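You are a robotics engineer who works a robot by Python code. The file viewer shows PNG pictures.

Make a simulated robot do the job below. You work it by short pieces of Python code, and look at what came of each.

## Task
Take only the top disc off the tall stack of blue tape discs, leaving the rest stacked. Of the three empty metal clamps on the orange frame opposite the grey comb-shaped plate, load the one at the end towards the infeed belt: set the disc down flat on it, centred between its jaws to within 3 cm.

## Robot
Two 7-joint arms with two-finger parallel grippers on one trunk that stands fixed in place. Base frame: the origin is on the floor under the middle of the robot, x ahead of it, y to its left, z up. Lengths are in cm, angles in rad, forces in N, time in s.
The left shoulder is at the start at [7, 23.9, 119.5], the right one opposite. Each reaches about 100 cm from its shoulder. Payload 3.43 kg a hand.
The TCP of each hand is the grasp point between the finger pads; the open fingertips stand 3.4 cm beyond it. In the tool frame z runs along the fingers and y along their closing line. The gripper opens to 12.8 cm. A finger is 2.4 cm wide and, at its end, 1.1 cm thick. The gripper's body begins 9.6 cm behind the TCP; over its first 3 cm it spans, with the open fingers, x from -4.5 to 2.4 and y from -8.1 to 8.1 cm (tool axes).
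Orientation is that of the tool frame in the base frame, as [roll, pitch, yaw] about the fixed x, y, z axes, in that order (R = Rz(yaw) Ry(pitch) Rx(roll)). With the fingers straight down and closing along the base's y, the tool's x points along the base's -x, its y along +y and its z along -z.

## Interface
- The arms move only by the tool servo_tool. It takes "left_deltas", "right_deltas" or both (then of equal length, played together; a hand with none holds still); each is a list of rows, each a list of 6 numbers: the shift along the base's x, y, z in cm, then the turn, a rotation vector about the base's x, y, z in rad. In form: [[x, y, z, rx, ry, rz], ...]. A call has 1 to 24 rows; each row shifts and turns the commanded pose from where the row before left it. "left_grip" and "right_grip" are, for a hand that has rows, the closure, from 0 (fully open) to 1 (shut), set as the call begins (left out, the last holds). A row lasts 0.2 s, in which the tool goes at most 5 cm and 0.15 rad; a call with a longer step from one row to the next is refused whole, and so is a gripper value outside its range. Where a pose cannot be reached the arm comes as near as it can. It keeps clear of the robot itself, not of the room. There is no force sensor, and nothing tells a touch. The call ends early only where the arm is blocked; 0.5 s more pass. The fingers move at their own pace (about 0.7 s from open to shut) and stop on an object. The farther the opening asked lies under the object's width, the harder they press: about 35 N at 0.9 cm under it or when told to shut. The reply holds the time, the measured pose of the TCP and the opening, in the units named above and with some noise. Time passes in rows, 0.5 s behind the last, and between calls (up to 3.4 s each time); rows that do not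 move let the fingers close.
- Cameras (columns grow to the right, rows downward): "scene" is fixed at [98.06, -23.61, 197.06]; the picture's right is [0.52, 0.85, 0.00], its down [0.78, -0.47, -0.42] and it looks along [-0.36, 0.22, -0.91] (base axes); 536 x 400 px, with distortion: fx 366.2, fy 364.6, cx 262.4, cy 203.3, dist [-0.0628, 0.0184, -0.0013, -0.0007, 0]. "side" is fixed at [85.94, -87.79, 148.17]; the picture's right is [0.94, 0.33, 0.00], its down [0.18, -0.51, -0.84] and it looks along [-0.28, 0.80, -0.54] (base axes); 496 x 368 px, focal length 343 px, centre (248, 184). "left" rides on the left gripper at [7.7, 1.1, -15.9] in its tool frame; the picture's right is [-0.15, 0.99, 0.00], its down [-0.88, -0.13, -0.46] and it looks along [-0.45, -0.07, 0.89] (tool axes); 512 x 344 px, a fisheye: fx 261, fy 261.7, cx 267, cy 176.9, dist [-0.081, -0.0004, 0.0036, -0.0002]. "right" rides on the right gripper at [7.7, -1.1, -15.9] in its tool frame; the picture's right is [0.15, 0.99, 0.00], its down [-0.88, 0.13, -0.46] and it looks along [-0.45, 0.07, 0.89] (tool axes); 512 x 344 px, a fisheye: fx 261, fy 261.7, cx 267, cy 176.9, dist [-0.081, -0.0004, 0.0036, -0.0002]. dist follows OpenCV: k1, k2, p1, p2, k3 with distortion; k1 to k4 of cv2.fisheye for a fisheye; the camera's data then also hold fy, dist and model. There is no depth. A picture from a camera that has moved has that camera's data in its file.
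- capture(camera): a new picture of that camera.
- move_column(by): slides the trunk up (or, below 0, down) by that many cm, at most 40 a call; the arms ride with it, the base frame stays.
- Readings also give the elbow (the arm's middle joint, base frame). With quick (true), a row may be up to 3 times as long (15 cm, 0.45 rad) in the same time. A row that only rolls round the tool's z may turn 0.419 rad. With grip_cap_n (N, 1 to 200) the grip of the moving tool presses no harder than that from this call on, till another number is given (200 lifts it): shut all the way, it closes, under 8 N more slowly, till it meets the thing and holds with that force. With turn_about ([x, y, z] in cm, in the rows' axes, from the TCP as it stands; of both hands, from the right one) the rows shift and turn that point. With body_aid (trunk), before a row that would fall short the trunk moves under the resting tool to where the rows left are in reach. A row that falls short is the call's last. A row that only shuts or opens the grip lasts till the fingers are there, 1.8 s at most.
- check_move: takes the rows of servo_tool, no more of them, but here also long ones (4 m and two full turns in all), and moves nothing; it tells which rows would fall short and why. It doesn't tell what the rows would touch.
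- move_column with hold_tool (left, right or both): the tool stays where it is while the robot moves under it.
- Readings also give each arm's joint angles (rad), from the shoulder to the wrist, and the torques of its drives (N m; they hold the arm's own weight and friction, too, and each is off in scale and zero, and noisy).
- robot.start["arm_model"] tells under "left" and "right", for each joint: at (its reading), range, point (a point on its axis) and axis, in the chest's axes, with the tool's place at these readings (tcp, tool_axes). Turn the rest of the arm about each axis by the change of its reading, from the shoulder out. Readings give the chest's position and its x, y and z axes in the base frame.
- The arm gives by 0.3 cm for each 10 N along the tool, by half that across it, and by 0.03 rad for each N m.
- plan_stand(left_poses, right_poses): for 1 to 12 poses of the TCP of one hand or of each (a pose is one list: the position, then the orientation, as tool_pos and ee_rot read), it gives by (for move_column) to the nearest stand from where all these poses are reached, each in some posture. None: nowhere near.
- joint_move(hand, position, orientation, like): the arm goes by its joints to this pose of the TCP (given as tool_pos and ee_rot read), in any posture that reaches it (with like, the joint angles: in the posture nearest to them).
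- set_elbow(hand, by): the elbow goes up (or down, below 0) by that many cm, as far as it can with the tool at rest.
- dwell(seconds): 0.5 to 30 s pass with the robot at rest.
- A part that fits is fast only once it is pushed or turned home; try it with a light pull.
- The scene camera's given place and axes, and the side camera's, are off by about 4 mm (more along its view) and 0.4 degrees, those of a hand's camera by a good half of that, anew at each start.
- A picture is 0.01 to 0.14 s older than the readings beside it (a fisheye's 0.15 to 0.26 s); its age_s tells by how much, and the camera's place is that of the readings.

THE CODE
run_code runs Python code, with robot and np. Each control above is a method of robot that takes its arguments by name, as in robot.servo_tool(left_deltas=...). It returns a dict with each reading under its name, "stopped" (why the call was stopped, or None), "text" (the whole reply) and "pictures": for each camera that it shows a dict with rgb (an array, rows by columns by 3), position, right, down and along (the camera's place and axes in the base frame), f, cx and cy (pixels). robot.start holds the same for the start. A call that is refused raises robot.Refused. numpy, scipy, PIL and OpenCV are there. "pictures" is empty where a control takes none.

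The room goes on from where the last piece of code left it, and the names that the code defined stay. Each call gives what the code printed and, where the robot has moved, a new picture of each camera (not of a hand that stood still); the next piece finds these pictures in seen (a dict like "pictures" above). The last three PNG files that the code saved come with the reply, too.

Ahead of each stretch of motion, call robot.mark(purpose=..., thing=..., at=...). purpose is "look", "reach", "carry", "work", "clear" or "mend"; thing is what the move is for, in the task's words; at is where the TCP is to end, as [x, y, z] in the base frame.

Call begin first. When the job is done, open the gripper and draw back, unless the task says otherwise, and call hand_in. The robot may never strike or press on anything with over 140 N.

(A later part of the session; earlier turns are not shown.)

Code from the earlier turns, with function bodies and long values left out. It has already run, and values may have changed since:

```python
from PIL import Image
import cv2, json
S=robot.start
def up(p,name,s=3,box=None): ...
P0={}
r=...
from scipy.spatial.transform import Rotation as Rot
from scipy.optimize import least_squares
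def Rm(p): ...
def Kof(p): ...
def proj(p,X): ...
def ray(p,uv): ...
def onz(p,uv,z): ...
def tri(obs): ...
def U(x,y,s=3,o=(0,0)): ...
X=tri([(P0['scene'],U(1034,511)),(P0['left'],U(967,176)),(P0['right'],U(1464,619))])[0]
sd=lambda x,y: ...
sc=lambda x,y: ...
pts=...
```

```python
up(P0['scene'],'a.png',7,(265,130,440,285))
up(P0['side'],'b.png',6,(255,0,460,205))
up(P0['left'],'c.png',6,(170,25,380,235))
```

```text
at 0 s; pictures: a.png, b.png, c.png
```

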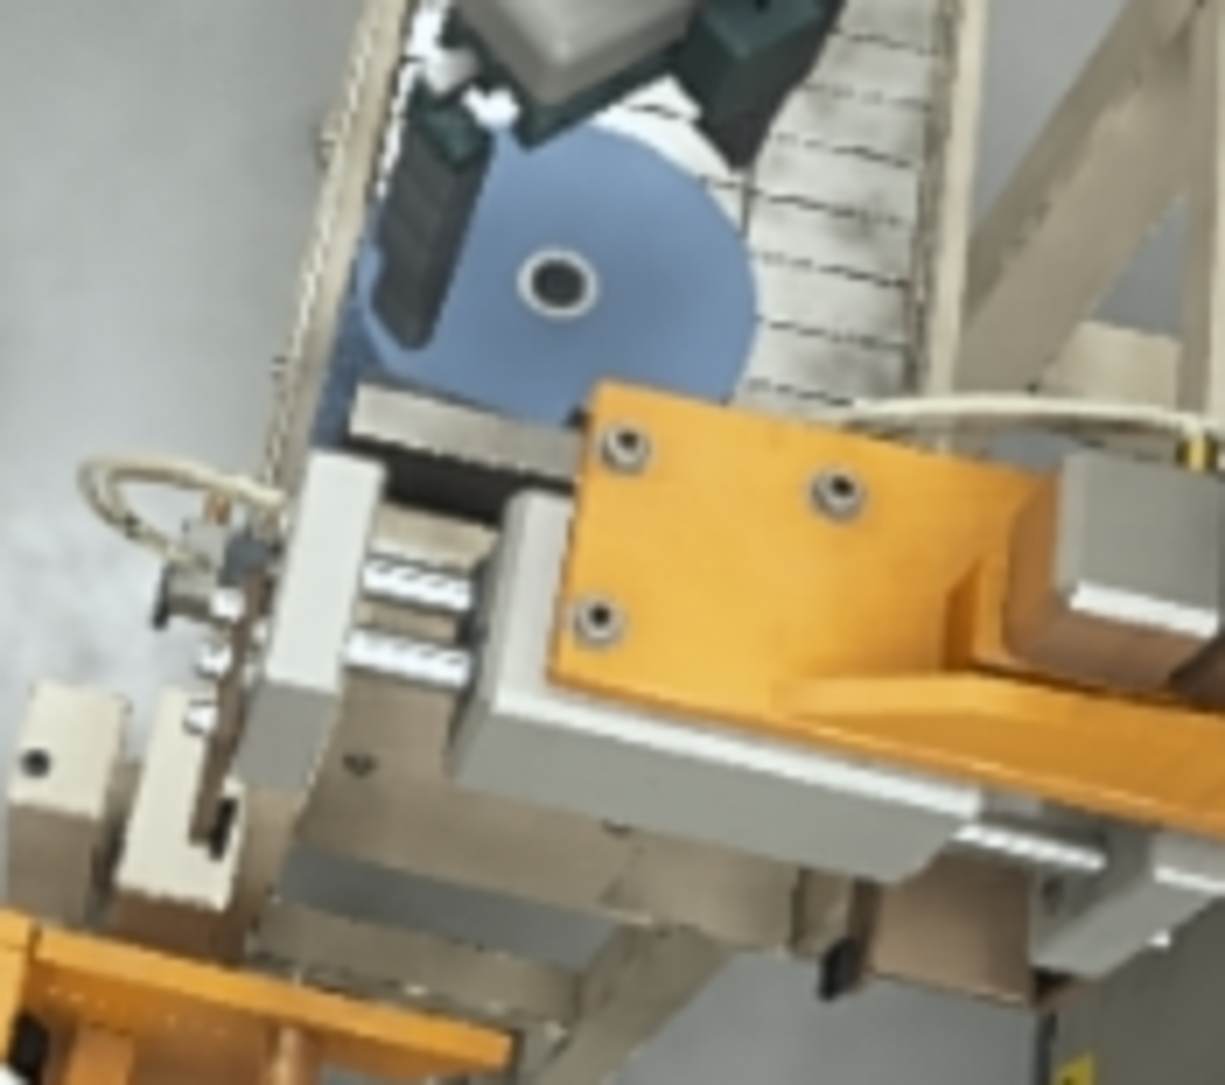

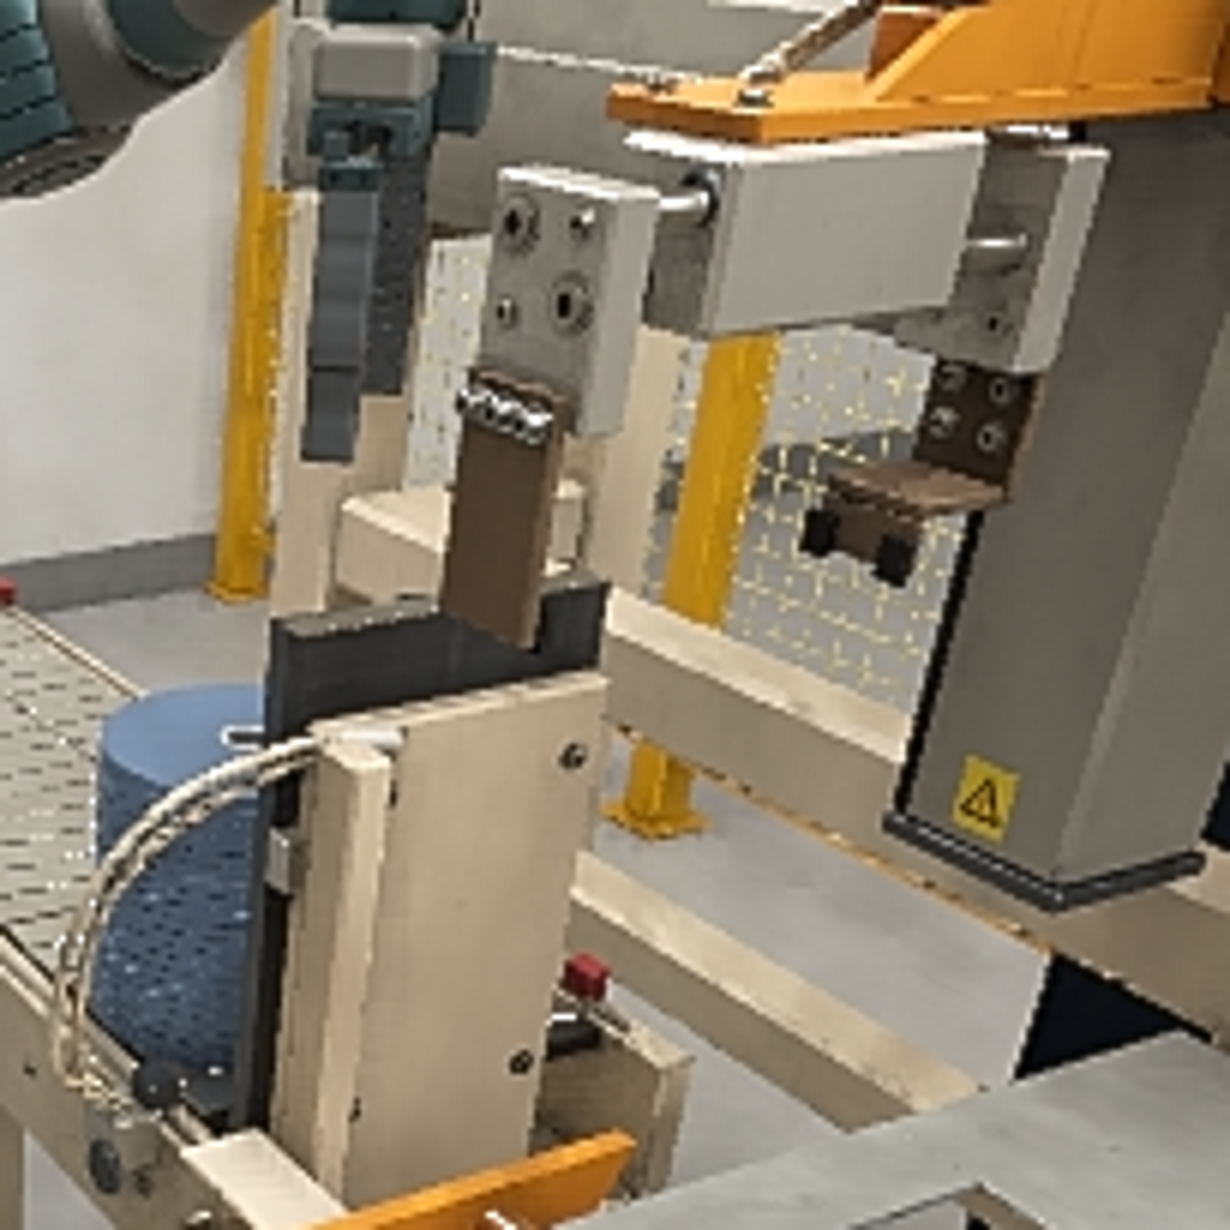

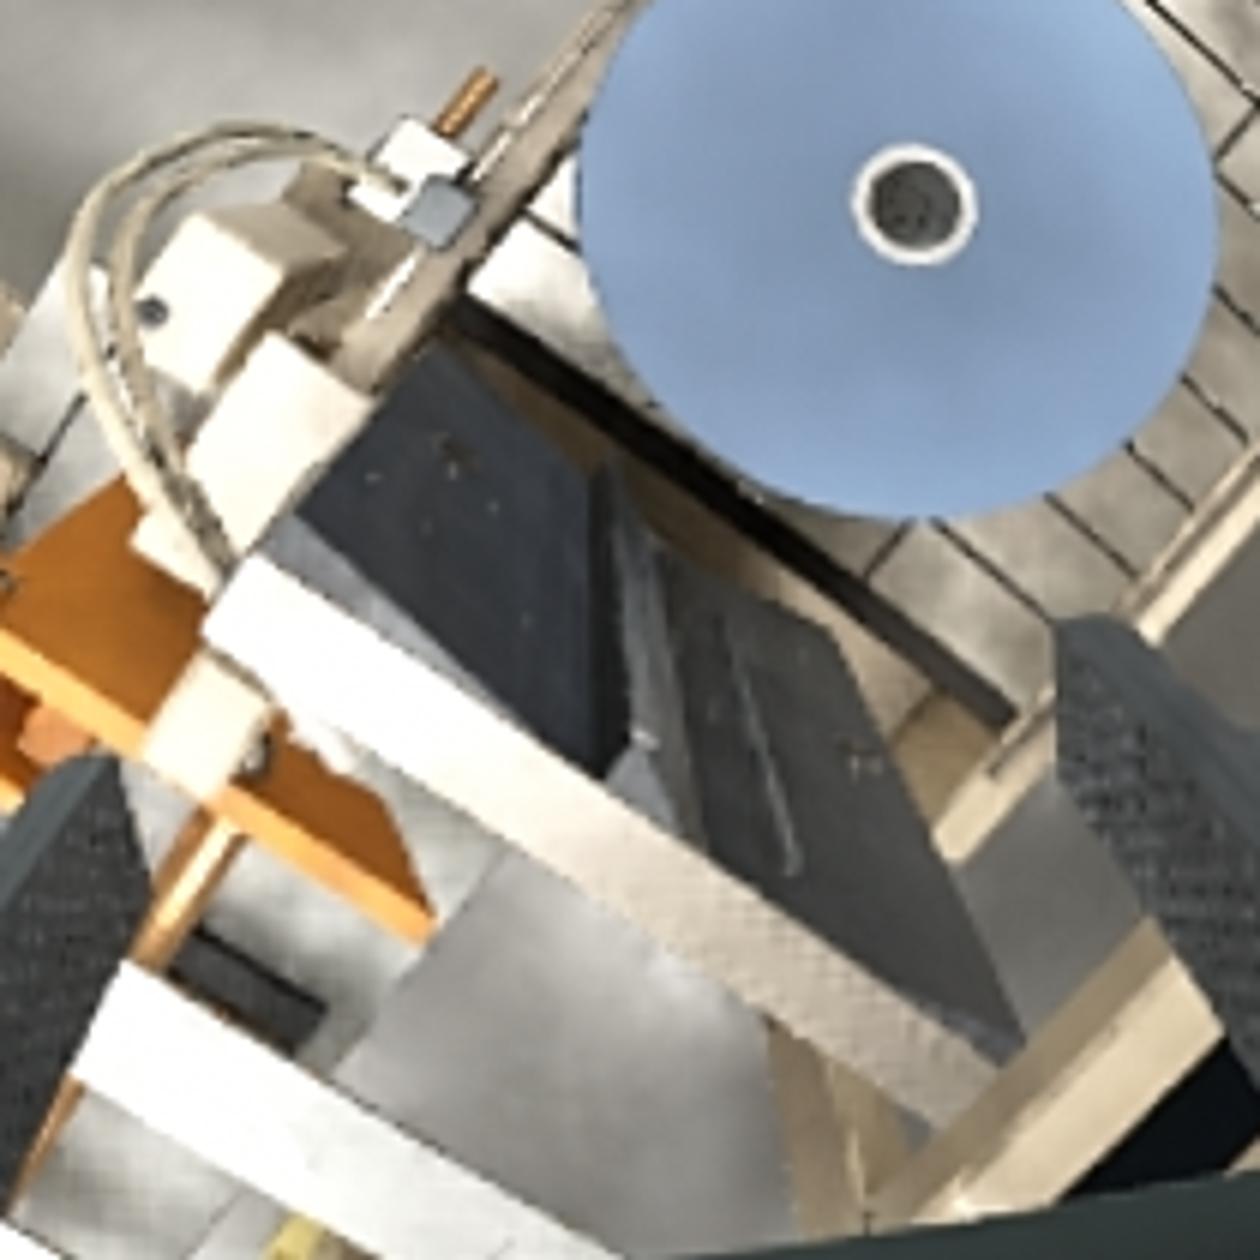

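```python
A=np.array([1,1,0])/2**.5; B=np.array([1,-1,0])/2**.5; Z=np.array([0,0,1.])
C0=np.array([63.2,26.6,0])
def ab(X,c=C0): d=np.array(X)-c; return np.array([d@A,d@B,X[2]]).round(1)
sc=lambda x,y:(P0['scene'],U(x,y,7,(265,130)))
sd=lambda x,y:(P0['side'],U(x,y,6,(255,0)))
lf=lambda x,y:(P0['left'],U(x,y,6,(170,25)))
pts={
'dark top -a -b':[sc(360,382),sd(272,620),lf(250,553)],
'dark top -a +b':[sc(349,435),sd(292,636),lf(203,633)],
'dark top +a +b':[sd(608,585),lf(940,1135)],
'orange over -a -b':[sc(598,380),sd(612,90)],
'orange over -a +b':[sc(553,678),sd(762,113)],
'jaw over -a -b':[sc(313,452),sd(500,170)],
'jaw over -a +b':[sc(265,678),sd(622,198)],
'brown bottom +b':[sc(197,840),sd(530,648)],
'beige post top':[sd(355,762),lf(185,795)],
'hose end':[sd(95,1090),lf(395,180)],
'knob':[sd(157,1082),lf(437,210),sc(250,555)],
'hole':[sc(558,284),lf(914,204),sd(250,737),(P0['right'],U(683,764,10,(420,130)))],
}
for k,v in pts.items():
    X,e=tri(v); print(k,X,ab(X),e)
# hose: intersect left camera rays w/ side polyline
hs=[(310,745),(250,765),(190,800),(140,840),(100,895),(72,960),(62,1020),(75,1075)]
hl=[(215,585),(150,500),(100,400),(75,300),(85,215),(130,165),(200,132),(270,128),(340,160)]
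def dens(l,n=20): l=np.array(l,float); return np.concatenate([np.linspace(l[i],l[i+1],n) for i in range(len(l)-1)])
for h in hl:
    best=min([tri([lf(*h),sd(*s)]) for s in dens(hs)],key=lambda t:np.abs(t[1]).sum())
    print(h,best[0],ab(best[0]),best[1])
```

```text
dark top -a -b [ 67.48  10.97 113.65] [ -8.   14.1 113.6] [[-0.6, -1.0], [0.5, 0.5], [0.2, 1.0]]
dark top -a +b [ 68.89   9.58 113.37] [ -8.   16.1 113.4] [[-0.4, -1.5], [0.8, 0.8], [-0.4, 0.9]]
dark top +a +b [ 82.49  23.05 113.43] [ 11.1  16.2 113.4] [[-0.3, 0.2], [0.2, 0.7]]
orange over -a -b [ 80.01   5.95 138.5 ] [ -2.7  26.5 138.5] [[0.1, 0.1], [-0.1, 0.0]]
orange over -a +b [ 85.92  -0.   138.51] [ -2.7  34.9 138.5] [[-0.4, -0.6], [0.5, 0.2]]
jaw over -a -b [ 76.93  -0.7  136.26] [ -9.6  29.  136.3] [[-0.4, -0.6], [0.6, 0.3]]
jaw over -a +b [ 81.7   -5.36 136.21] [ -9.5  35.7 136.2] [[-0.1, -0.2], [0.2, 0.1]]
brown bottom +b [ 80.79  -5.24 119.5 ] [-10.1  35.  119.5] [[0.2, 0.3], [-0.3, -0.0]]
beige post top [ 73.2    6.88 108.8 ] [ -6.9  21.  108.8] [[1.6, -0.3], [-1.3, -3.2]]
hose end [59.72 11.28 84.44] [-13.3   8.4  84.4] [[1.6, 0.2], [-1.0, -2.2]]
knob [62.12 12.92 84.62] [-10.4   8.9  84.6] [[-0.9, -0.0], [1.2, 1.7], [-0.5, -0.2]]
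hole [ 63.39  26.5  100.86] [1.000e-01 2.000e-01 1.009e+02] [[-0.1, -1.0], [0.5, 2.2], [-0.8, 0.6], [-0.1, 0.5]]
(215, 585) [ 69.12   8.57 107.96] [ -8.6  16.9 108. ] [[0.0, 0.0], [-0.0, 0.0]]
(150, 500) [ 67.02   7.26 107.21] [-11.   16.4 107.2] [[0.1, 0.2], [-0.1, 0.0]]
(100, 400) [ 64.52   5.96 105.44] [-13.7  15.5 105.4] [[-0.0, -0.1], [0.1, 0.0]]
(75, 300) [ 61.97   4.85 102.55] [-16.2  14.5 102.6] [[0.0, 0.0], [-0.0, 0.0]]
(85, 215) [59.57  3.74 96.93] [-18.7  13.6  96.9] [[0.2, 0.3], [-0.2, -0.0]]
(130, 165) [58.73  5.23 96.11] [-18.3  12.   96.1] [[1.0, 2.2], [-1.5, -0.2]]
(200, 132) [58.12  7.1  94.46] [-17.4  10.2  94.5] [[1.0, 2.1], [-1.4, -0.2]]
(270, 128) [58.07  9.05 93.96] [-16.    8.8  94. ] [[0.1, 0.2], [-0.2, -0.0]]
(340, 160) [59.69 11.61 98.26] [-13.1   8.1  98.3] [[-0.0, -0.1], [0.1, 0.0]]
at 0 s; pictures: none, as the robot has not moved
```

```python
CC=np.array([78.57,-34.96,0])
sc=lambda x,y:(P0['scene'],U(x,y)); sd=lambda x,y:(P0['side'],U(x,y)); rt=lambda x,y:(P0['right'],U(x,y)); lf=lambda x,y:(P0['left'],U(x,y))
pts={'black bolt':[sc(757,848),sd(920,652),rt(972,645)],
'white bolt':[sc(793,858),sd(956,642),rt(998,688)],
'orange br corner':[sc(747,770),sd(843,635)],
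'orange br corner2':[sc(727,840),sd(882,683)],
'post hole':[sc(810,717),sd(825,644),rt(1136,462),lf(587,231)],
'table corner':[sc(441,812),sd(480,1058),rt(677,135)],
'white box corner':[sc(351,838),sd(425,1068),rt(548,152)],
'comb corner':[sc(875,930),sd(1060,645)],
}
for k,v in pts.items():
    X,e=tri(v); print(k,X,ab(X,CC),e)
AM=S['arm_model']
def fk(h,q,rd=S,full=False):
    m=AM[h]; T=np.eye(4); pts=[]
    for i in range(7):
        ax=np.array(m['axis'][i]); ax/=np.linalg.norm(ax); p=np.array(m['point'][i])
        pts.append(T[:3,:3]@p+T[:3,3])
        R=Rot.from_rotvec(ax*(q[i]-m['at'][i])).as_matrix(); M=np.eye(4); M[:3,:3]=R; M[:3,3]=p-R@p; T=T@M
    Rc=np.array(rd['chest axes']).T; pc=np.array(rd['chest position'])
    pos=Rc@(T[:3,:3]@np.array(m['tcp'])+T[:3,3])+pc; R=Rc@T[:3,:3]@np.array(m['tool_axes']).T
    if full: return pos,R,np.array(pts)@Rc.T+pc
    return pos,R
def ik(h,pos,R,q0,w=0.02):
    rg=np.array(AM[h]['range'])
    def f(q):
        p,r=fk(h,q); return np.r_[(p-pos)/10,Rot.from_matrix(r@R.T).as_rotvec()*3,w*(q-q0)]
    s=least_squares(f,np.clip(q0,rg[:,0]+1e-3,rg[:,1]-1e-3),bounds=(rg[:,0],rg[:,1])); return s.x,np.linalg.norm(s.fun[:6])
def Rh(yaw,sgn=-1):
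    z=np.array([np.cos(yaw),np.sin(yaw),0]); y=sgn*Z; return np.array([np.cross(y,z),y,z]).T
def Rof(rd,h): return Rot.from_euler('xyz',rd[h+'_ee_rot']).as_matrix()
from scipy.spatial.transform import Slerp
np.set_printoptions(suppress=True,precision=3,linewidth=160)
for sgn in (-1,1):
    q=np.array(S['right_joint angles']); p0=np.array(S['right_tool_pos']); R0=Rof(S,'right')
    for p1,R1 in [(C0-20*A+100.5*Z,Rh(np.pi/4,sgn)),(C0-13.2*A+100.5*Z,Rh(np.pi/4,sgn)),(C0-32*A+5*B+110*Z,Rh(.2,sgn)),(CC-8.2*B+89.3*Z,Rh(-np.pi/4,sgn))]:
        sl=Slerp([0,1],Rot.from_matrix([R0,R1]))
        for t in np.linspace(0,1,9)[1:]:
            q,e=ik('right',p0+(p1-p0)*t,sl(t).as_matrix(),q)
        print(sgn,p1.round(1),q.round(2),round(e,3),fk('right',q,full=True)[2][3].round(1),np.linalg.norm(Rot.from_matrix(R1@R0.T).as_rotvec()))
        p0,R0=p1,R1
```

```text
black bolt [ 76.14 -14.08  90.84] [ 13.  -16.5  90.8] [[-0.6, -0.9], [-0.8, 2.2], [1.6, 2.8]]
white bolt [ 79.03 -11.57  91.31] [ 16.9 -16.2  91.3] [[-0.1, -0.6], [-0.3, 1.0], [0.3, 1.1]]
orange br corner [ 68.56 -10.68  89.08] [ 10.1 -24.2  89.1] [[-0.2, -0.4], [0.4, 0.2]]
orange br corner2 [ 73.64 -16.    88.73] [  9.9 -16.9  88.7] [[-0.2, -0.5], [0.5, 0.3]]
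post hole [63.88 -0.   78.81] [ 14.3 -35.1  78.8] [[-0.1, -1.1], [-0.6, 0.9], [0.5, 0.5], [-0.0, 1.5]]
table corner [ 44.07 -43.83  57.31] [-30.7 -18.1  57.3] [[-0.2, -0.7], [-0.5, 0.6], [0.3, 1.0]]
white box corner [ 46.53 -52.5   70.65] [-35.1 -10.3  70.6] [[-0.7, -0.7], [-0.8, 0.8], [1.1, 1.5]]
comb corner [88.5  -8.55 91.3 ] [ 25.7 -11.7  91.3] [[-0.8, -1.8], [2.0, 0.7]]
-1 [ 49.1  12.5 100.5] [ 1.73 -0.01 -2.43  2.32 -0.48 -1.66  0.72] 0.0 [ 49.7 -21.5 123.9] 2.5958357131503687
-1 [ 53.9  17.3 100.5] [ 1.75 -0.05 -2.37  2.14 -0.41 -1.49  0.78] 0.0 [ 49.5 -19.5 124.7] 0.0
-1 [ 44.1   0.4 110. ] [ 0.75  0.07 -1.44  2.51 -0.89 -1.93 -0.74] 0.436 [ 36.6 -23.7  88.3] 0.5853981633974482
-1 [ 72.8 -29.2  89.3] [ 0.63  0.36 -0.94  1.58 -0.87 -1.65 -0.13] 0.0 [ 32.7 -36.9  87.5] 0.9853981633974483
1 [ 49.1  12.5 100.5] [ 0.5   0.28 -1.12  2.32 -0.28 -0.91  2.33] 0.0 [ 28.4 -33.1  83.4] 1.7191445928606262
1 [ 53.9  17.3 100.5] [ 0.58  0.18 -1.11  2.14 -0.26 -0.85  2.34] 0.0 [ 31.6 -28.7  84.6] 0.0
1 [ 44.1   0.4 110. ] [ 0.11 -0.18 -0.99  2.51 -0.93 -1.26  1.9 ] 0.436 [ 13.4 -13.8  78.3] 0.5853981633974482
1 [ 72.8 -29.2  89.3] [ 0.35 -0.04 -0.26  1.58 -1.33 -1.1   2.73] 0.0 [ 24.7 -21.3  80.4] 0.9853981633974483
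at 0 s; pictures: none, as the robot has not moved
```

```python
sc=lambda x,y:(P0['scene'],U(x,y)); rt=lambda x,y:(P0['right'],U(x,y)); lf=lambda x,y:(P0['left'],U(x,y))
for k,v in {'black hose back':[sc(648,840),rt(868,440),lf(378,318)],'beige hose back':[sc(715,852),rt(925,545)],'cyl fitting':[sc(523,880),rt(712,385)]}.items():
    X,e=tri(v); print(k,X,ab(X,CC),e)
def M(a,b,z,c=C0): return c+a*A+b*B+z*Z
def box(a0,a1,b0,b1,z0,z1,c=C0,s=1.):
    g=[np.linspace(l,h,max(2,int((h-l)/s)+1)) for l,h in((a0,a1),(b0,b1),(z0,z1))]
    G=np.stack(np.meshgrid(*g),-1).reshape(-1,3); return c+G[:,:1]*A+G[:,1:2]*B+G[:,2:]*Z
OB={'dark':np.r_[box(-8.2,11.3,14,22,80,109),box(-8.2,11.3,14,16.2,109,113.7),box(0,3,11.5,14,80,110)],
 'hose':np.array([M(*p) for p in dens([(-8.6,16.9,108.3),(-11,16.4,107.5),(-13.7,15.5,105.7),(-16.4,14.5,102.6),(-18.9,13.6,97),(-18.5,11,91),(-16,8.8,86),(-13,8.4,84.4)],5)]),
 'over':np.r_[box(-10.5,25,29,36,119.5,137),box(-3,40,24,35,137,145)],
 'bracket':np.r_[box(9.9,35,-25,-16.5,78,89.2,CC),box(12,18,-17.5,-15,89,91.5,CC)],
 'plate':np.r_[box(-10,22,-15.2,-7.7,72,82.8,CC),box(-6,6.5,-7,-5,78,84.2,CC)],
 'jaws':np.r_[box(-11.5,-10.3,-3.4,3.4,80,91,CC),box(10.3,11.5,-3.4,3.4,80,91,CC)],
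 'belt':box(-13,17,-60,12,78,85,s=2)}
th=np.linspace(0,2*np.pi,60)
STK=np.concatenate([np.c_[C0[0]+8.8*np.cos(th),C0[1]+8.8*np.sin(th),0*th+z] for z in np.arange(83,100.6,1.25)]+[np.c_[C0[0]+r*np.cos(th),C0[1]+r*np.sin(th),0*th+100.5] for r in range(1,9)])
from scipy.spatial import cKDTree
KD={k:cKDTree(v) for k,v in OB.items()}; KD['stack']=cKDTree(STK)
def tb(x0,x1,y0,y1,z0,z1):
    g=[np.linspace(l,h,max(2,int((h-l)/1.5)+1)) for l,h in((x0,x1),(y0,y1),(z0,z1))]; return np.stack(np.meshgrid(*g),-1).reshape(-1,3)
def hand_pts(w,disc=None):
    P=np.r_[tb(-1.2,1.2,w/2,w/2+1.3,-9.6,3.4),tb(-1.2,1.2,-w/2-1.3,-w/2,-9.6,3.4),tb(-4.5,2.8,-8.1,8.1,-16,-9.6),tb(3,10,-3.5,3.5,-19.5,-14),tb(-5,5,-5,5,-29,-16)]
    if disc: P=np.r_[P,np.concatenate([np.c_[r*np.cos(th),0*th,disc+r*np.sin(th)] for r in (3,6,8.8)])]
    return P
def clear(poses,w,disc=None):
    P=hand_pts(w,disc); out={}
    for k,t in KD.items():
        d=[t.query(P@R.T+p)[0].min() for p,R in poses]; out[k]=(round(min(d),1),int(np.argmin(d)))
    return out
from scipy.interpolate import CubicSpline, PchipInterpolator
def ease(n): t=np.linspace(0,1,n+1); return 0.5*(t*t*(3-2*t))+0.5*(t-np.sin(2*np.pi*t)/(2*np.pi))*0+0.5*(0.5-0.5*np.cos(np.pi*t))
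def bez(P,t):
    P=np.array(P,float); from math import comb; n=len(P)-1
    return sum(comb(n,i)*np.outer((1-t)**(n-i)*t**i,P[i]) for i in range(n+1))
def path(ctrl,R0,R1,n,rend=1.0):
    t=ease(n); ps=bez(ctrl,t); sl=Slerp([0,1],Rot.from_matrix([R0,R1])); u=np.linspace(0,1,n+1); u=np.clip(u/rend,0,1); u=u*u*(3-2*u)*0.6+0.4*u
    return [(p,sl(x).as_matrix()) for p,x in zip(ps,u)]
def rows(poses):
    return [np.r_[p1-p0,Rot.from_matrix(R1@R0.T).as_rotvec()].tolist() for (p0,R0),(p1,R1) in zip(poses[:-1],poses[1:])]
def mx(r): r=np.array(r); return np.linalg.norm(r[:,:3],axis=1).max().round(2),np.linalg.norm(r[:,3:],axis=1).max().round(3)
def carry(c0,c1,y0,y1,dd,n,sgn=1):
    t=ease(n)
    cs=bez([c0,M(-12,0,111),M(-31,2,116),M(-30,30,112),c1+10*Z,c1],t)
    yw=bez([[y0],[y0],[y0-0.35],[0.0],[y1],[y1]],t)[:,0]
    return [(c-dd*Rh(y,sgn)[:,2],Rh(y,sgn)) for c,y in zip(cs,yw)]
for sgn in (1,-1):
  cp=carry(M(-5,0,100.3),CC+92.5*Z,np.pi/4,np.radians(-35),8.4,24,sgn)
  print(sgn,mx(rows(cp)),clear(cp,0.6,8.4))
  for dz in (0,15):
    q=np.array([0.58,0.18,-1.11,2.14,-0.26,-0.85,2.34 if sgn>0 else -0.8]); Q=[]
    for p,R in cp:
        q,e=ik('right',p-dz*Z,R,q); Q.append(np.r_[q,e])
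    Q=np.array(Q); print(dz,Q.min(0).round(2),Q.max(0).round(2))
  ps=[list(p)+list(Rot.from_matrix(R).as_euler('xyz')) for p,R in cp[::3]]
  print(robot.plan_stand(right_poses=ps)['text'])
```

```text
black hose back [ 66.34 -22.82  77.05] [ -0.1 -17.2  77. ] [[-1.0, -0.6], [0.3, -0.3], [0.7, 1.1]]
beige hose back [ 72.69 -17.36  81.6 ] [  8.3 -16.6  81.6] [[-0.3, 0.3], [0.5, -0.0]]
cyl fitting [ 63.61 -36.01  77.35] [-11.3  -9.8  77.4] [[1.0, -0.7], [-1.6, -0.0]]
1 (np.float64(5.26), np.float64(0.131)) {'dark': (np.float64(3.8), 0), 'hose': (np.float64(5.1), 8), 'over': (np.float64(13.5), 12), 'bracket': (np.float64(3.9), 23), 'plate': (np.float64(2.4), 24), 'jaws': (np.float64(2.1), 24), 'belt': (np.float64(12.3), 0), 'stack': (np.float64(0.1), 1)}
0 [ 0.1  -0.35 -1.11  1.8  -1.16 -1.28  1.61  0.  ] [ 0.6   0.2   0.16  2.51 -0.22 -0.55  2.34  0.67]
15 [ 0.02 -0.12 -1.05  1.45 -1.57 -1.03  2.29  0.  ] [ 0.3   0.34 -0.04  2.48 -0.47 -0.41  3.    0.03]
by: -30.0
-1 (np.float64(5.26), np.float64(0.131)) {'dark': (np.float64(3.8), 0), 'hose': (np.float64(5.1), 8), 'over': (np.float64(13.4), 12), 'bracket': (np.float64(8.6), 24), 'plate': (np.float64(2.6), 24), 'jaws': (np.float64(2.1), 24), 'belt': (np.float64(12.3), 0), 'stack': (np.float64(0.1), 1)}
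0 [ 0.1  -0.35 -1.11  1.8  -1.16 -1.28 -1.53  0.  ] [ 0.6   0.2   0.16  2.51 -0.23 -0.55 -0.8   0.67]
15 [ 0.02  0.16 -1.05  1.43 -1.29 -1.03 -0.85  0.  ] [ 0.3   0.34 -0.44  2.48 -0.47 -0.41 -0.05  0.  ]
by: -30.0
at 0 s; pictures: scene, side
```

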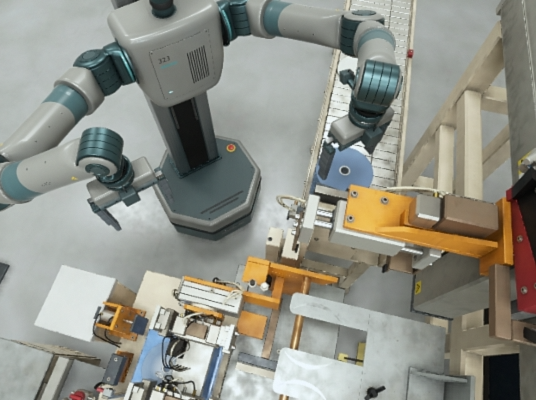

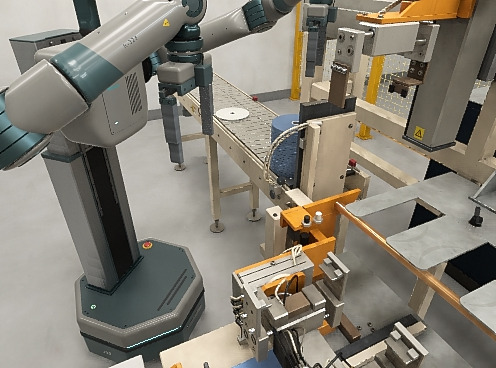

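```python
from scipy.optimize import minimize
def carry2(x,c0,c1,y0,y1,dd,n,sgn):
    t=ease(n)
    cs=bez([c0,M(x[0],x[1],x[2]),M(x[3],x[4],x[5]),M(x[6],x[7],x[8]),c1+10*Z,c1],t)
    yw=bez([[y0],[y0-x[9]],[x[10]],[x[11]],[y1],[y1]],t)[:,0]
    return [(c-dd*Rh(y,sgn)[:,2],Rh(y,sgn)) for c,y in zip(cs,yw)]
y1=np.radians(-35); res={}
HP=hand_pts(0.6,8.4)[::3]
KA=cKDTree(np.r_[OB['dark'],OB['hose'],OB['over']])
x0=np.array([-8,0,113,-24,0,116,-28,30,112,0.1,0.1,-0.4])
for dz in (0,15,22):
    sh=np.array([7,-24,119.5+dz])
    def cost(x):
        cp=carry2(x,M(-5,0,100.3),CC+92.5*Z,np.pi/4,y1,8.4,14,1)
        W=np.array([p-23.6*R[:,2] for p,R in cp]); d=np.linalg.norm(W-sh,axis=1)
        cl=np.array([KA.query(HP@R.T+p,distance_upper_bound=8)[0].min() for p,R in cp[2:]])
        return (np.maximum(0,41-d)**2).sum()+10*(np.maximum(0,4.5-cl)**2).sum()+10*(np.maximum(0,27-W[:,0])**2).sum()+0.03*((x-x0)[:9]**2).sum()+10*((x-x0)[9:]**2).sum()
    s=minimize(cost,x0,method='Powell',options=dict(maxfev=700,xtol=.02,ftol=.01)); res[dz]=s.x
    cp=carry2(s.x,M(-5,0,100.3),CC+92.5*Z,np.pi/4,y1,8.4,24,1)
    W=np.array([p-23.6*R[:,2] for p,R in cp]); d=np.linalg.norm(W-sh,axis=1)
    print(dz,s.x.round(1),s.fun,d.min(),d.max(),W[:,0].min(),max(p[2] for p,R in cp),clear(cp,0.6,8.4))
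    for sgn in (1,-1):
        cp=carry2(s.x,M(-5,0,100.3),CC+89.3*Z,np.pi/4,y1,8.4,14,sgn)
        pr=path([np.array(S['right_tool_pos'])+dz*Z,M(-30,10,108),M(-22,0,101)],Rof(S,'right'),Rh(np.pi/4,sgn),6)
        r=robot.check_move(right_deltas=rows(pr+cp)); print(sgn,r['text'])
print(r.keys())
```

```text
0 [  1.1  -3.  120.1 -18.7  -4.1 123.  -20.5  28.9 122.7   0.5   0.1  -0.7] 16.138341370619653 41.12343843362932 53.30053929052764 26.693252550584013 118.44547216881551 {'dark': (np.float64(3.8), 0), 'hose': (np.float64(7.1), 16), 'over': (np.float64(4.6), 13), 'bracket': (np.float64(3.9), 23), 'plate': (np.float64(2.4), 24), 'jaws': (np.float64(2.1), 24), 'belt': (np.float64(12.3), 0), 'stack': (np.float64(0.2), 0)}
1 right hand would fall short: row 4, 5 (row 4: joint 4 at its end (1 is at the shoulder); short by 2.3 cm and 0.087 rad; another posture of the arm reaches the last pose; with body_aid the robot looks for a place from which the rows are in reach)
-1 right hand would fall short: row 3, 4, 5, 6, 7 (row 3: joint 4 at its end (1 is at the shoulder); short by 4.0 cm and 0.192 rad; another posture of the arm reaches the last pose; with body_aid the robot looks for a place from which the rows are in reach)
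15 [-11.4  -6.5 107.2 -24.    5.7 115.6 -24.8  34.7 114.   -0.3  -0.1  -0.4] 51.43457576259081 37.97749582123951 62.25710793685393 25.923537098661416 110.75515331339003 {'dark': (np.float64(2.7), 10), 'hose': (np.float64(3.1), 10), 'over': (np.float64(10.7), 12), 'bracket': (np.float64(3.9), 23), 'plate': (np.float64(2.4), 24), 'jaws': (np.float64(2.1), 24), 'belt': (np.float64(12.3), 0), 'stack': (np.float64(0.1), 1)}
1 right hand would fall short: row 19, 20, 21 (row 19: joint 7 at its end (1 is at the shoulder); short by 0.8 cm and 0.0 rad; another posture of the arm reaches the last pose; with body_aid the robot looks for a place from which the rows are in reach)
-1 right hand would fall short: row 3, 4, 5, 6 (row 3: joint 4 at its end (1 is at the shoulder); short by 8.5 cm and 0.332 rad; another posture of the arm reaches the last pose; with body_aid the robot looks for a place from which the rows are in reach)
22 [-13.7  -3.5 110.6 -21.8  -0.2 114.3 -28.   32.7 112.8   0.    0.7  -0.2] 8.267257687211512 39.81049419633492 67.17847489085385 26.793657700451117 110.74960341139698 {'dark': (np.float64(3.8), 0), 'hose': (np.float64(4.0), 11), 'over': (np.float64(11.9), 12), 'bracket': (np.float64(3.9), 23), 'plate': (np.float64(2.4), 24), 'jaws': (np.float64(2.1), 24), 'belt': (np.float64(12.3), 0), 'stack': (np.float64(0.0), 1)}
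1 right hand would fall short: row 18, 19, 20, 21 (row 18: joint 7 at its end (1 is at the shoulder); short by 4.5 cm and 0.087 rad; another posture of the arm reaches the last pose; with body_aid the robot looks for a place from which the rows are in reach)
-1 right hand would fall short: row 3 (row 3: joint 4 at its end (1 is at the shoulder); short by 9.0 cm and 0.314 rad; another posture of the arm reaches the last pose; with body_aid the robot looks for a place from which the rows are in reach)
dict_keys(['stopped', 'text', 'right hand would fall short', 'pictures'])
at 0 s; pictures: scene, side
```

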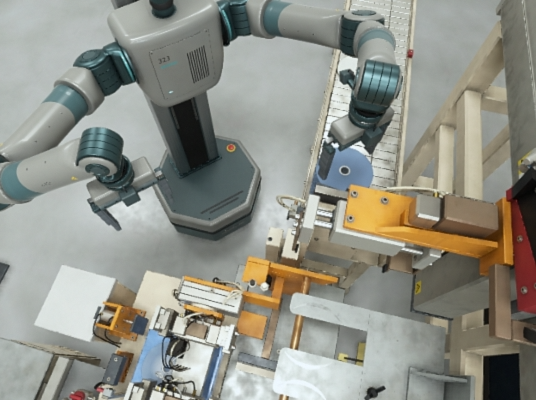

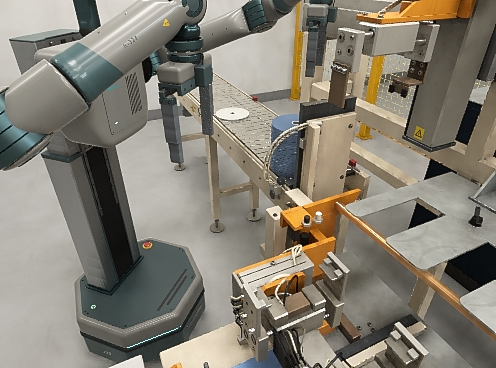

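```python
RL=np.array([-A,-B,-Z]).T
RR=Rh(np.pi/4,1)
pR0=np.array(S['right_tool_pos']); R0=Rof(S,'right'); pL0=np.array(S['left_tool_pos']); L0=Rof(S,'left')
pR1=M(-19.5,0,101.4); pL1=M(11,0,107.0)
n=20
def wpath(p0,R0,p1,R1,bul,n):
    t=ease(n); w0=p0-23.6*R0[:,2]; w1=p1-23.6*R1[:,2]
    ws=bez([w0,(w0+w1)/2+bul,w1],t); sl=Slerp([0,1],Rot.from_matrix([R0,R1]))
    return [(w+23.6*sl(x).as_matrix()[:,2],sl(x).as_matrix()) for w,x in zip(ws,np.clip(t,0,1))]
for bul in ([0,0,0],[-3,4,0],[-5,6,3]):
    pr=wpath(pR0,R0,pR1,RR,np.array(bul),n)
    W=np.array([p-23.6*R[:,2] for p,R in pr]); d=np.linalg.norm(W-np.array([7,-24,119.5]),axis=1)
    print(bul,mx(rows(pr)),d.min(),clear(pr,7))
    cp=carry2(res[0],M(-5,0,100.3),CC+89.3*Z,np.pi/4,y1,8.4,4,1)
    print(robot.check_move(right_deltas=rows(pr))['text'])
pl=path([pL0,M(7,0,124),pL1],L0,RL,n)
print(mx(rows(pl)),clear(pl,7))
ex=[(M(11,0,103.5),RL),(M(4.6,0,103.5),RL),(M(8,-5,115),RL),(M(8,-22,124),RL)]
print(robot.check_move(left_deltas=rows(pl+ex))['text'])
for (p,R),(p2,R2) in list(zip(pr,pl))[::2]: print(p.round(1),R[:,2].round(2),p2.round(1))
```

```text
[0, 0, 0] (np.float64(4.19), np.float64(0.131)) 34.59122522156105 {'dark': (np.float64(12.5), 13), 'hose': (np.float64(6.1), 12), 'over': (np.float64(22.3), 8), 'bracket': (np.float64(19.1), 10), 'plate': (np.float64(27.2), 7), 'jaws': (np.float64(27.9), 4), 'belt': (np.float64(12.0), 20), 'stack': (np.float64(7.3), 20)}
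every row is in reach
[-3, 4, 0] (np.float64(4.4), np.float64(0.131)) 34.14883425139454 {'dark': (np.float64(13.7), 13), 'hose': (np.float64(7.4), 12), 'over': (np.float64(23.1), 8), 'bracket': (np.float64(20.6), 9), 'plate': (np.float64(28.3), 6), 'jaws': (np.float64(28.4), 3), 'belt': (np.float64(12.0), 20), 'stack': (np.float64(7.3), 20)}
every row is in reach
[-5, 6, 3] (np.float64(4.46), np.float64(0.131)) 33.58401507758099 {'dark': (np.float64(14.6), 13), 'hose': (np.float64(8.8), 12), 'over': (np.float64(23.6), 7), 'bracket': (np.float64(22.4), 9), 'plate': (np.float64(29.6), 6), 'jaws': (np.float64(28.9), 3), 'belt': (np.float64(12.0), 20), 'stack': (np.float64(7.3), 20)}
every row is in reach
(np.float64(1.98), np.float64(0.051)) {'dark': (np.float64(6.6), 20), 'hose': (np.float64(14.1), 0), 'over': (np.float64(4.4), 1), 'bracket': (np.float64(29.5), 20), 'plate': (np.float64(45.1), 20), 'jaws': (np.float64(49.8), 0), 'belt': (np.float64(18.6), 20), 'stack': (np.float64(3.5), 20)}
every row is in reach
[ 53.3 -30.1 119.6] [-0. -0. -1.] [ 69.3  16.9 125.3]
[ 52.9 -28.2 118.6] [ 0.01  0.04 -1.  ] [ 69.2  17.6 125.2]
[ 51.9 -23.  116.2] [ 0.06  0.14 -0.99] [ 69.1  19.7 124.9]
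[ 50.7 -15.5 113.1] [ 0.14  0.3  -0.94] [ 69.   22.5 124.1]
[ 49.9  -7.3 109.9] [ 0.25  0.46 -0.85] [ 69.   25.7 122.5]
[ 49.4   0.4 107.3] [ 0.38  0.61 -0.7 ] [ 69.1  28.6 120.1]
[ 49.3   6.3 105.3] [ 0.49  0.7  -0.51] [ 69.5  31.  116.9]
[ 49.4  10.1 103.8] [ 0.59  0.74 -0.31] [ 70.   32.7 113.5]
[ 49.4  12.  102.6] [ 0.66  0.74 -0.15] [ 70.5  33.7 110.2]
[ 49.4  12.7 101.7] [ 0.7   0.72 -0.04] [ 70.8  34.2 107.9]
[ 49.4  12.8 101.4] [0.71 0.71 0.  ] [ 71.   34.4 107. ]
at 0 s; pictures: scene, side
```

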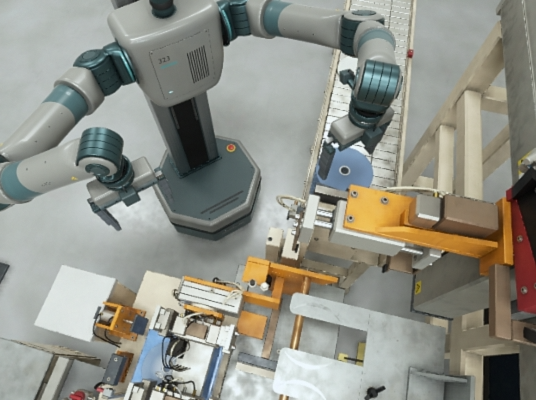

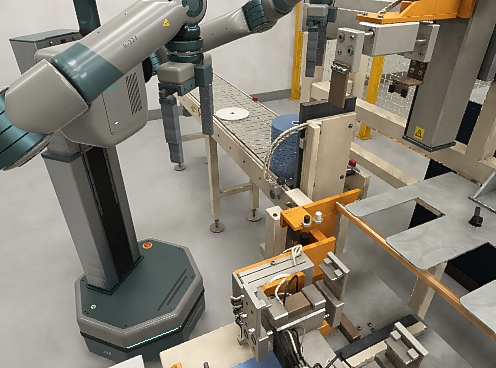

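```python
pr=wpath(pR0,R0,pR1,RR,np.array([-2,4,0]),20)
print(robot.check_move(right_deltas=rows(pr),left_deltas=rows(pl))['text'])
robot.mark(purpose='reach',thing='top blue tape disc',at=pR1.round(1).tolist())
r=robot.servo_tool(left_deltas=rows(pl),right_deltas=rows(pr),left_grip=0.6,right_grip=0.6)
print(r['text']); cmd={'left':pl[-1],'right':pr[-1]}
def st(r):
    for h in ('left','right'):
        print(h,ab(np.array(r[h+'_tool_pos'])),'err',(np.array(r[h+'_tool_pos'])-cmd[h][0]).round(2),Rot.from_matrix(Rof(r,h)@cmd[h][1].T).as_rotvec().round(4))
st(r); r1=r
```

```text
every row is in reach
time: 5.4
left_tool_pos: [70.82, 34.49, 107.03]
left_ee_rot: [-3.141, 0.001, -2.355]
left_opening: 5.12
left_joint angles: [1.899, 0.707, -1.85, 1.295, -1.321, 1.578, -1.803]
left_joint torques: [28.31, -4.5, 9.28, -2.09, 0.03, -0.12, 0.09]
left_elbow: [39.79, 49.53, 129.75]
right_tool_pos: [49.15, 12.87, 101.36]
right_ee_rot: [1.569, 0.001, 2.354]
right_opening: 5.12
right_joint angles: [0.656, 0.321, -1.265, 2.342, -0.36, -0.995, 2.524]
right_joint torques: [16.32, -1.58, 6.66, 4.85, -0.68, 0.53, -0.01]
right_elbow: [33.47, -34.58, 87.14]
left joints allow a turn about the tool's z of: [1.222, -4.887]
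right joints allow a turn about the tool's z of: [1.571, -6.283]
trunk travel left (down, up): [-67.5, 26.5]
chest position: [0.53, 0.21, 119.49]
chest axes: [[1.0, 0.0, -0.0039], [0.0, 1.0, -0.001], [0.0039, 0.001, 1.0]]
left [ 11.   -0.2 107. ] err [-0.16  0.11  0.03] [ 0.    -0.001  0.001]
right [-19.6  -0.2 101.4] err [-0.26  0.06 -0.04] [ 0.001 -0.002 -0.002]
at 5 s; pictures: scene, right, left, side
```

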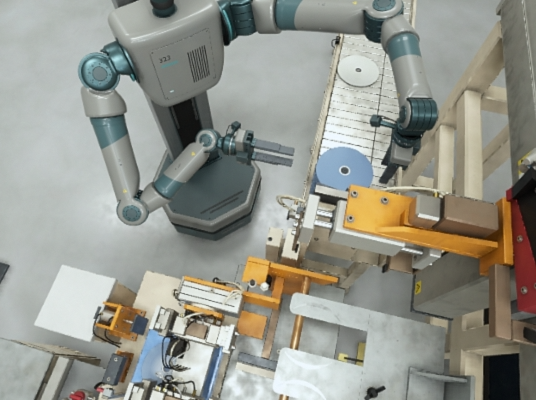

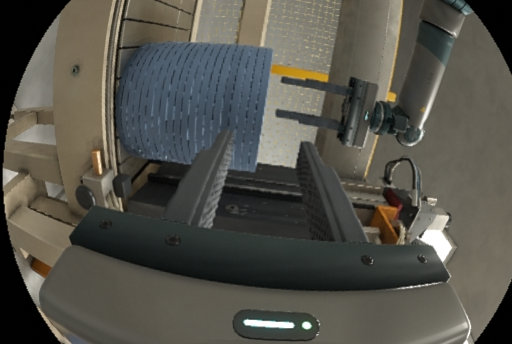

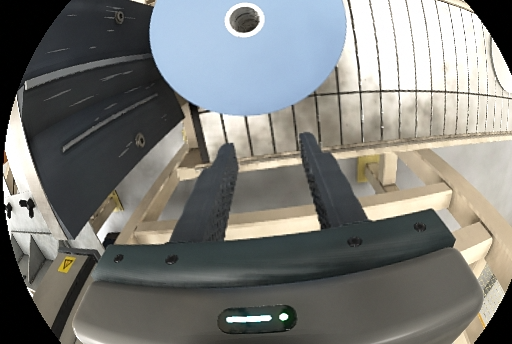

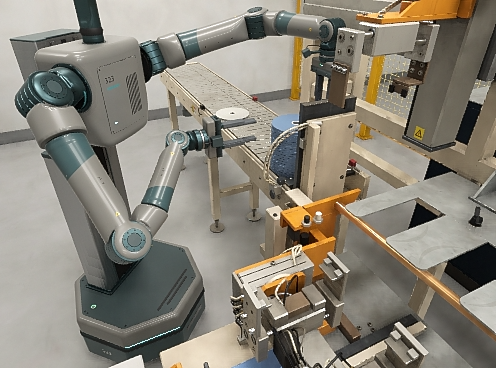

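```python
def grab(cams=('scene','side','left','right'),n=5):
    out={}
    for c in cams:
        ps=[robot.capture(camera=c)['pictures'][c] for i in range(n)]
        p=dict(ps[-1]); p['rgb']=np.mean([q['rgb'].astype(float) for q in ps],0).round().astype(np.uint8)
        for k in ('position','right','down','along'): p[k]=np.mean([q[k] for q in ps],0)
        out[c]=p
    return out
P1=grab()
print(P1['right']['position'],P1['left']['position'])
up(P1['right'],'a.png',8,(190,30,360,190))
up(P1['left'],'b.png',6,(140,0,360,180))
# unwrap of the stack's side as seen by the right camera
def warp(p,X,shape):
    uv=proj(p,X.reshape(-1,3)).astype(np.float32)
    return cv2.remap(p['rgb'],uv[:,0].reshape(shape),uv[:,1].reshape(shape),cv2.INTER_CUBIC)
zs=np.arange(103,82,-0.02); an=np.radians(np.arange(225-85,225+50,0.15))
X=np.stack([C0[0]+8.8*np.cos(an)[None]+0*zs[:,None],C0[1]+8.8*np.sin(an)[None]+0*zs[:,None],zs[:,None]+0*an[None]],-1)
im=warp(P1['right'],X,X.shape[:2]).copy()
for z in range(83,103): 
    y=int((103-z)/0.02); cv2.line(im,(0,y),(20,y),(255,0,0),1); cv2.putText(im,str(z),(22,y+4),0,0.5,(255,0,0),1)
Image.fromarray(im).save('c.png')
```

```text
[ 32.62   7.04 100.32] [ 64.69  29.95 123.09]
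at 5 s; pictures: a.png, b.png, c.png
```

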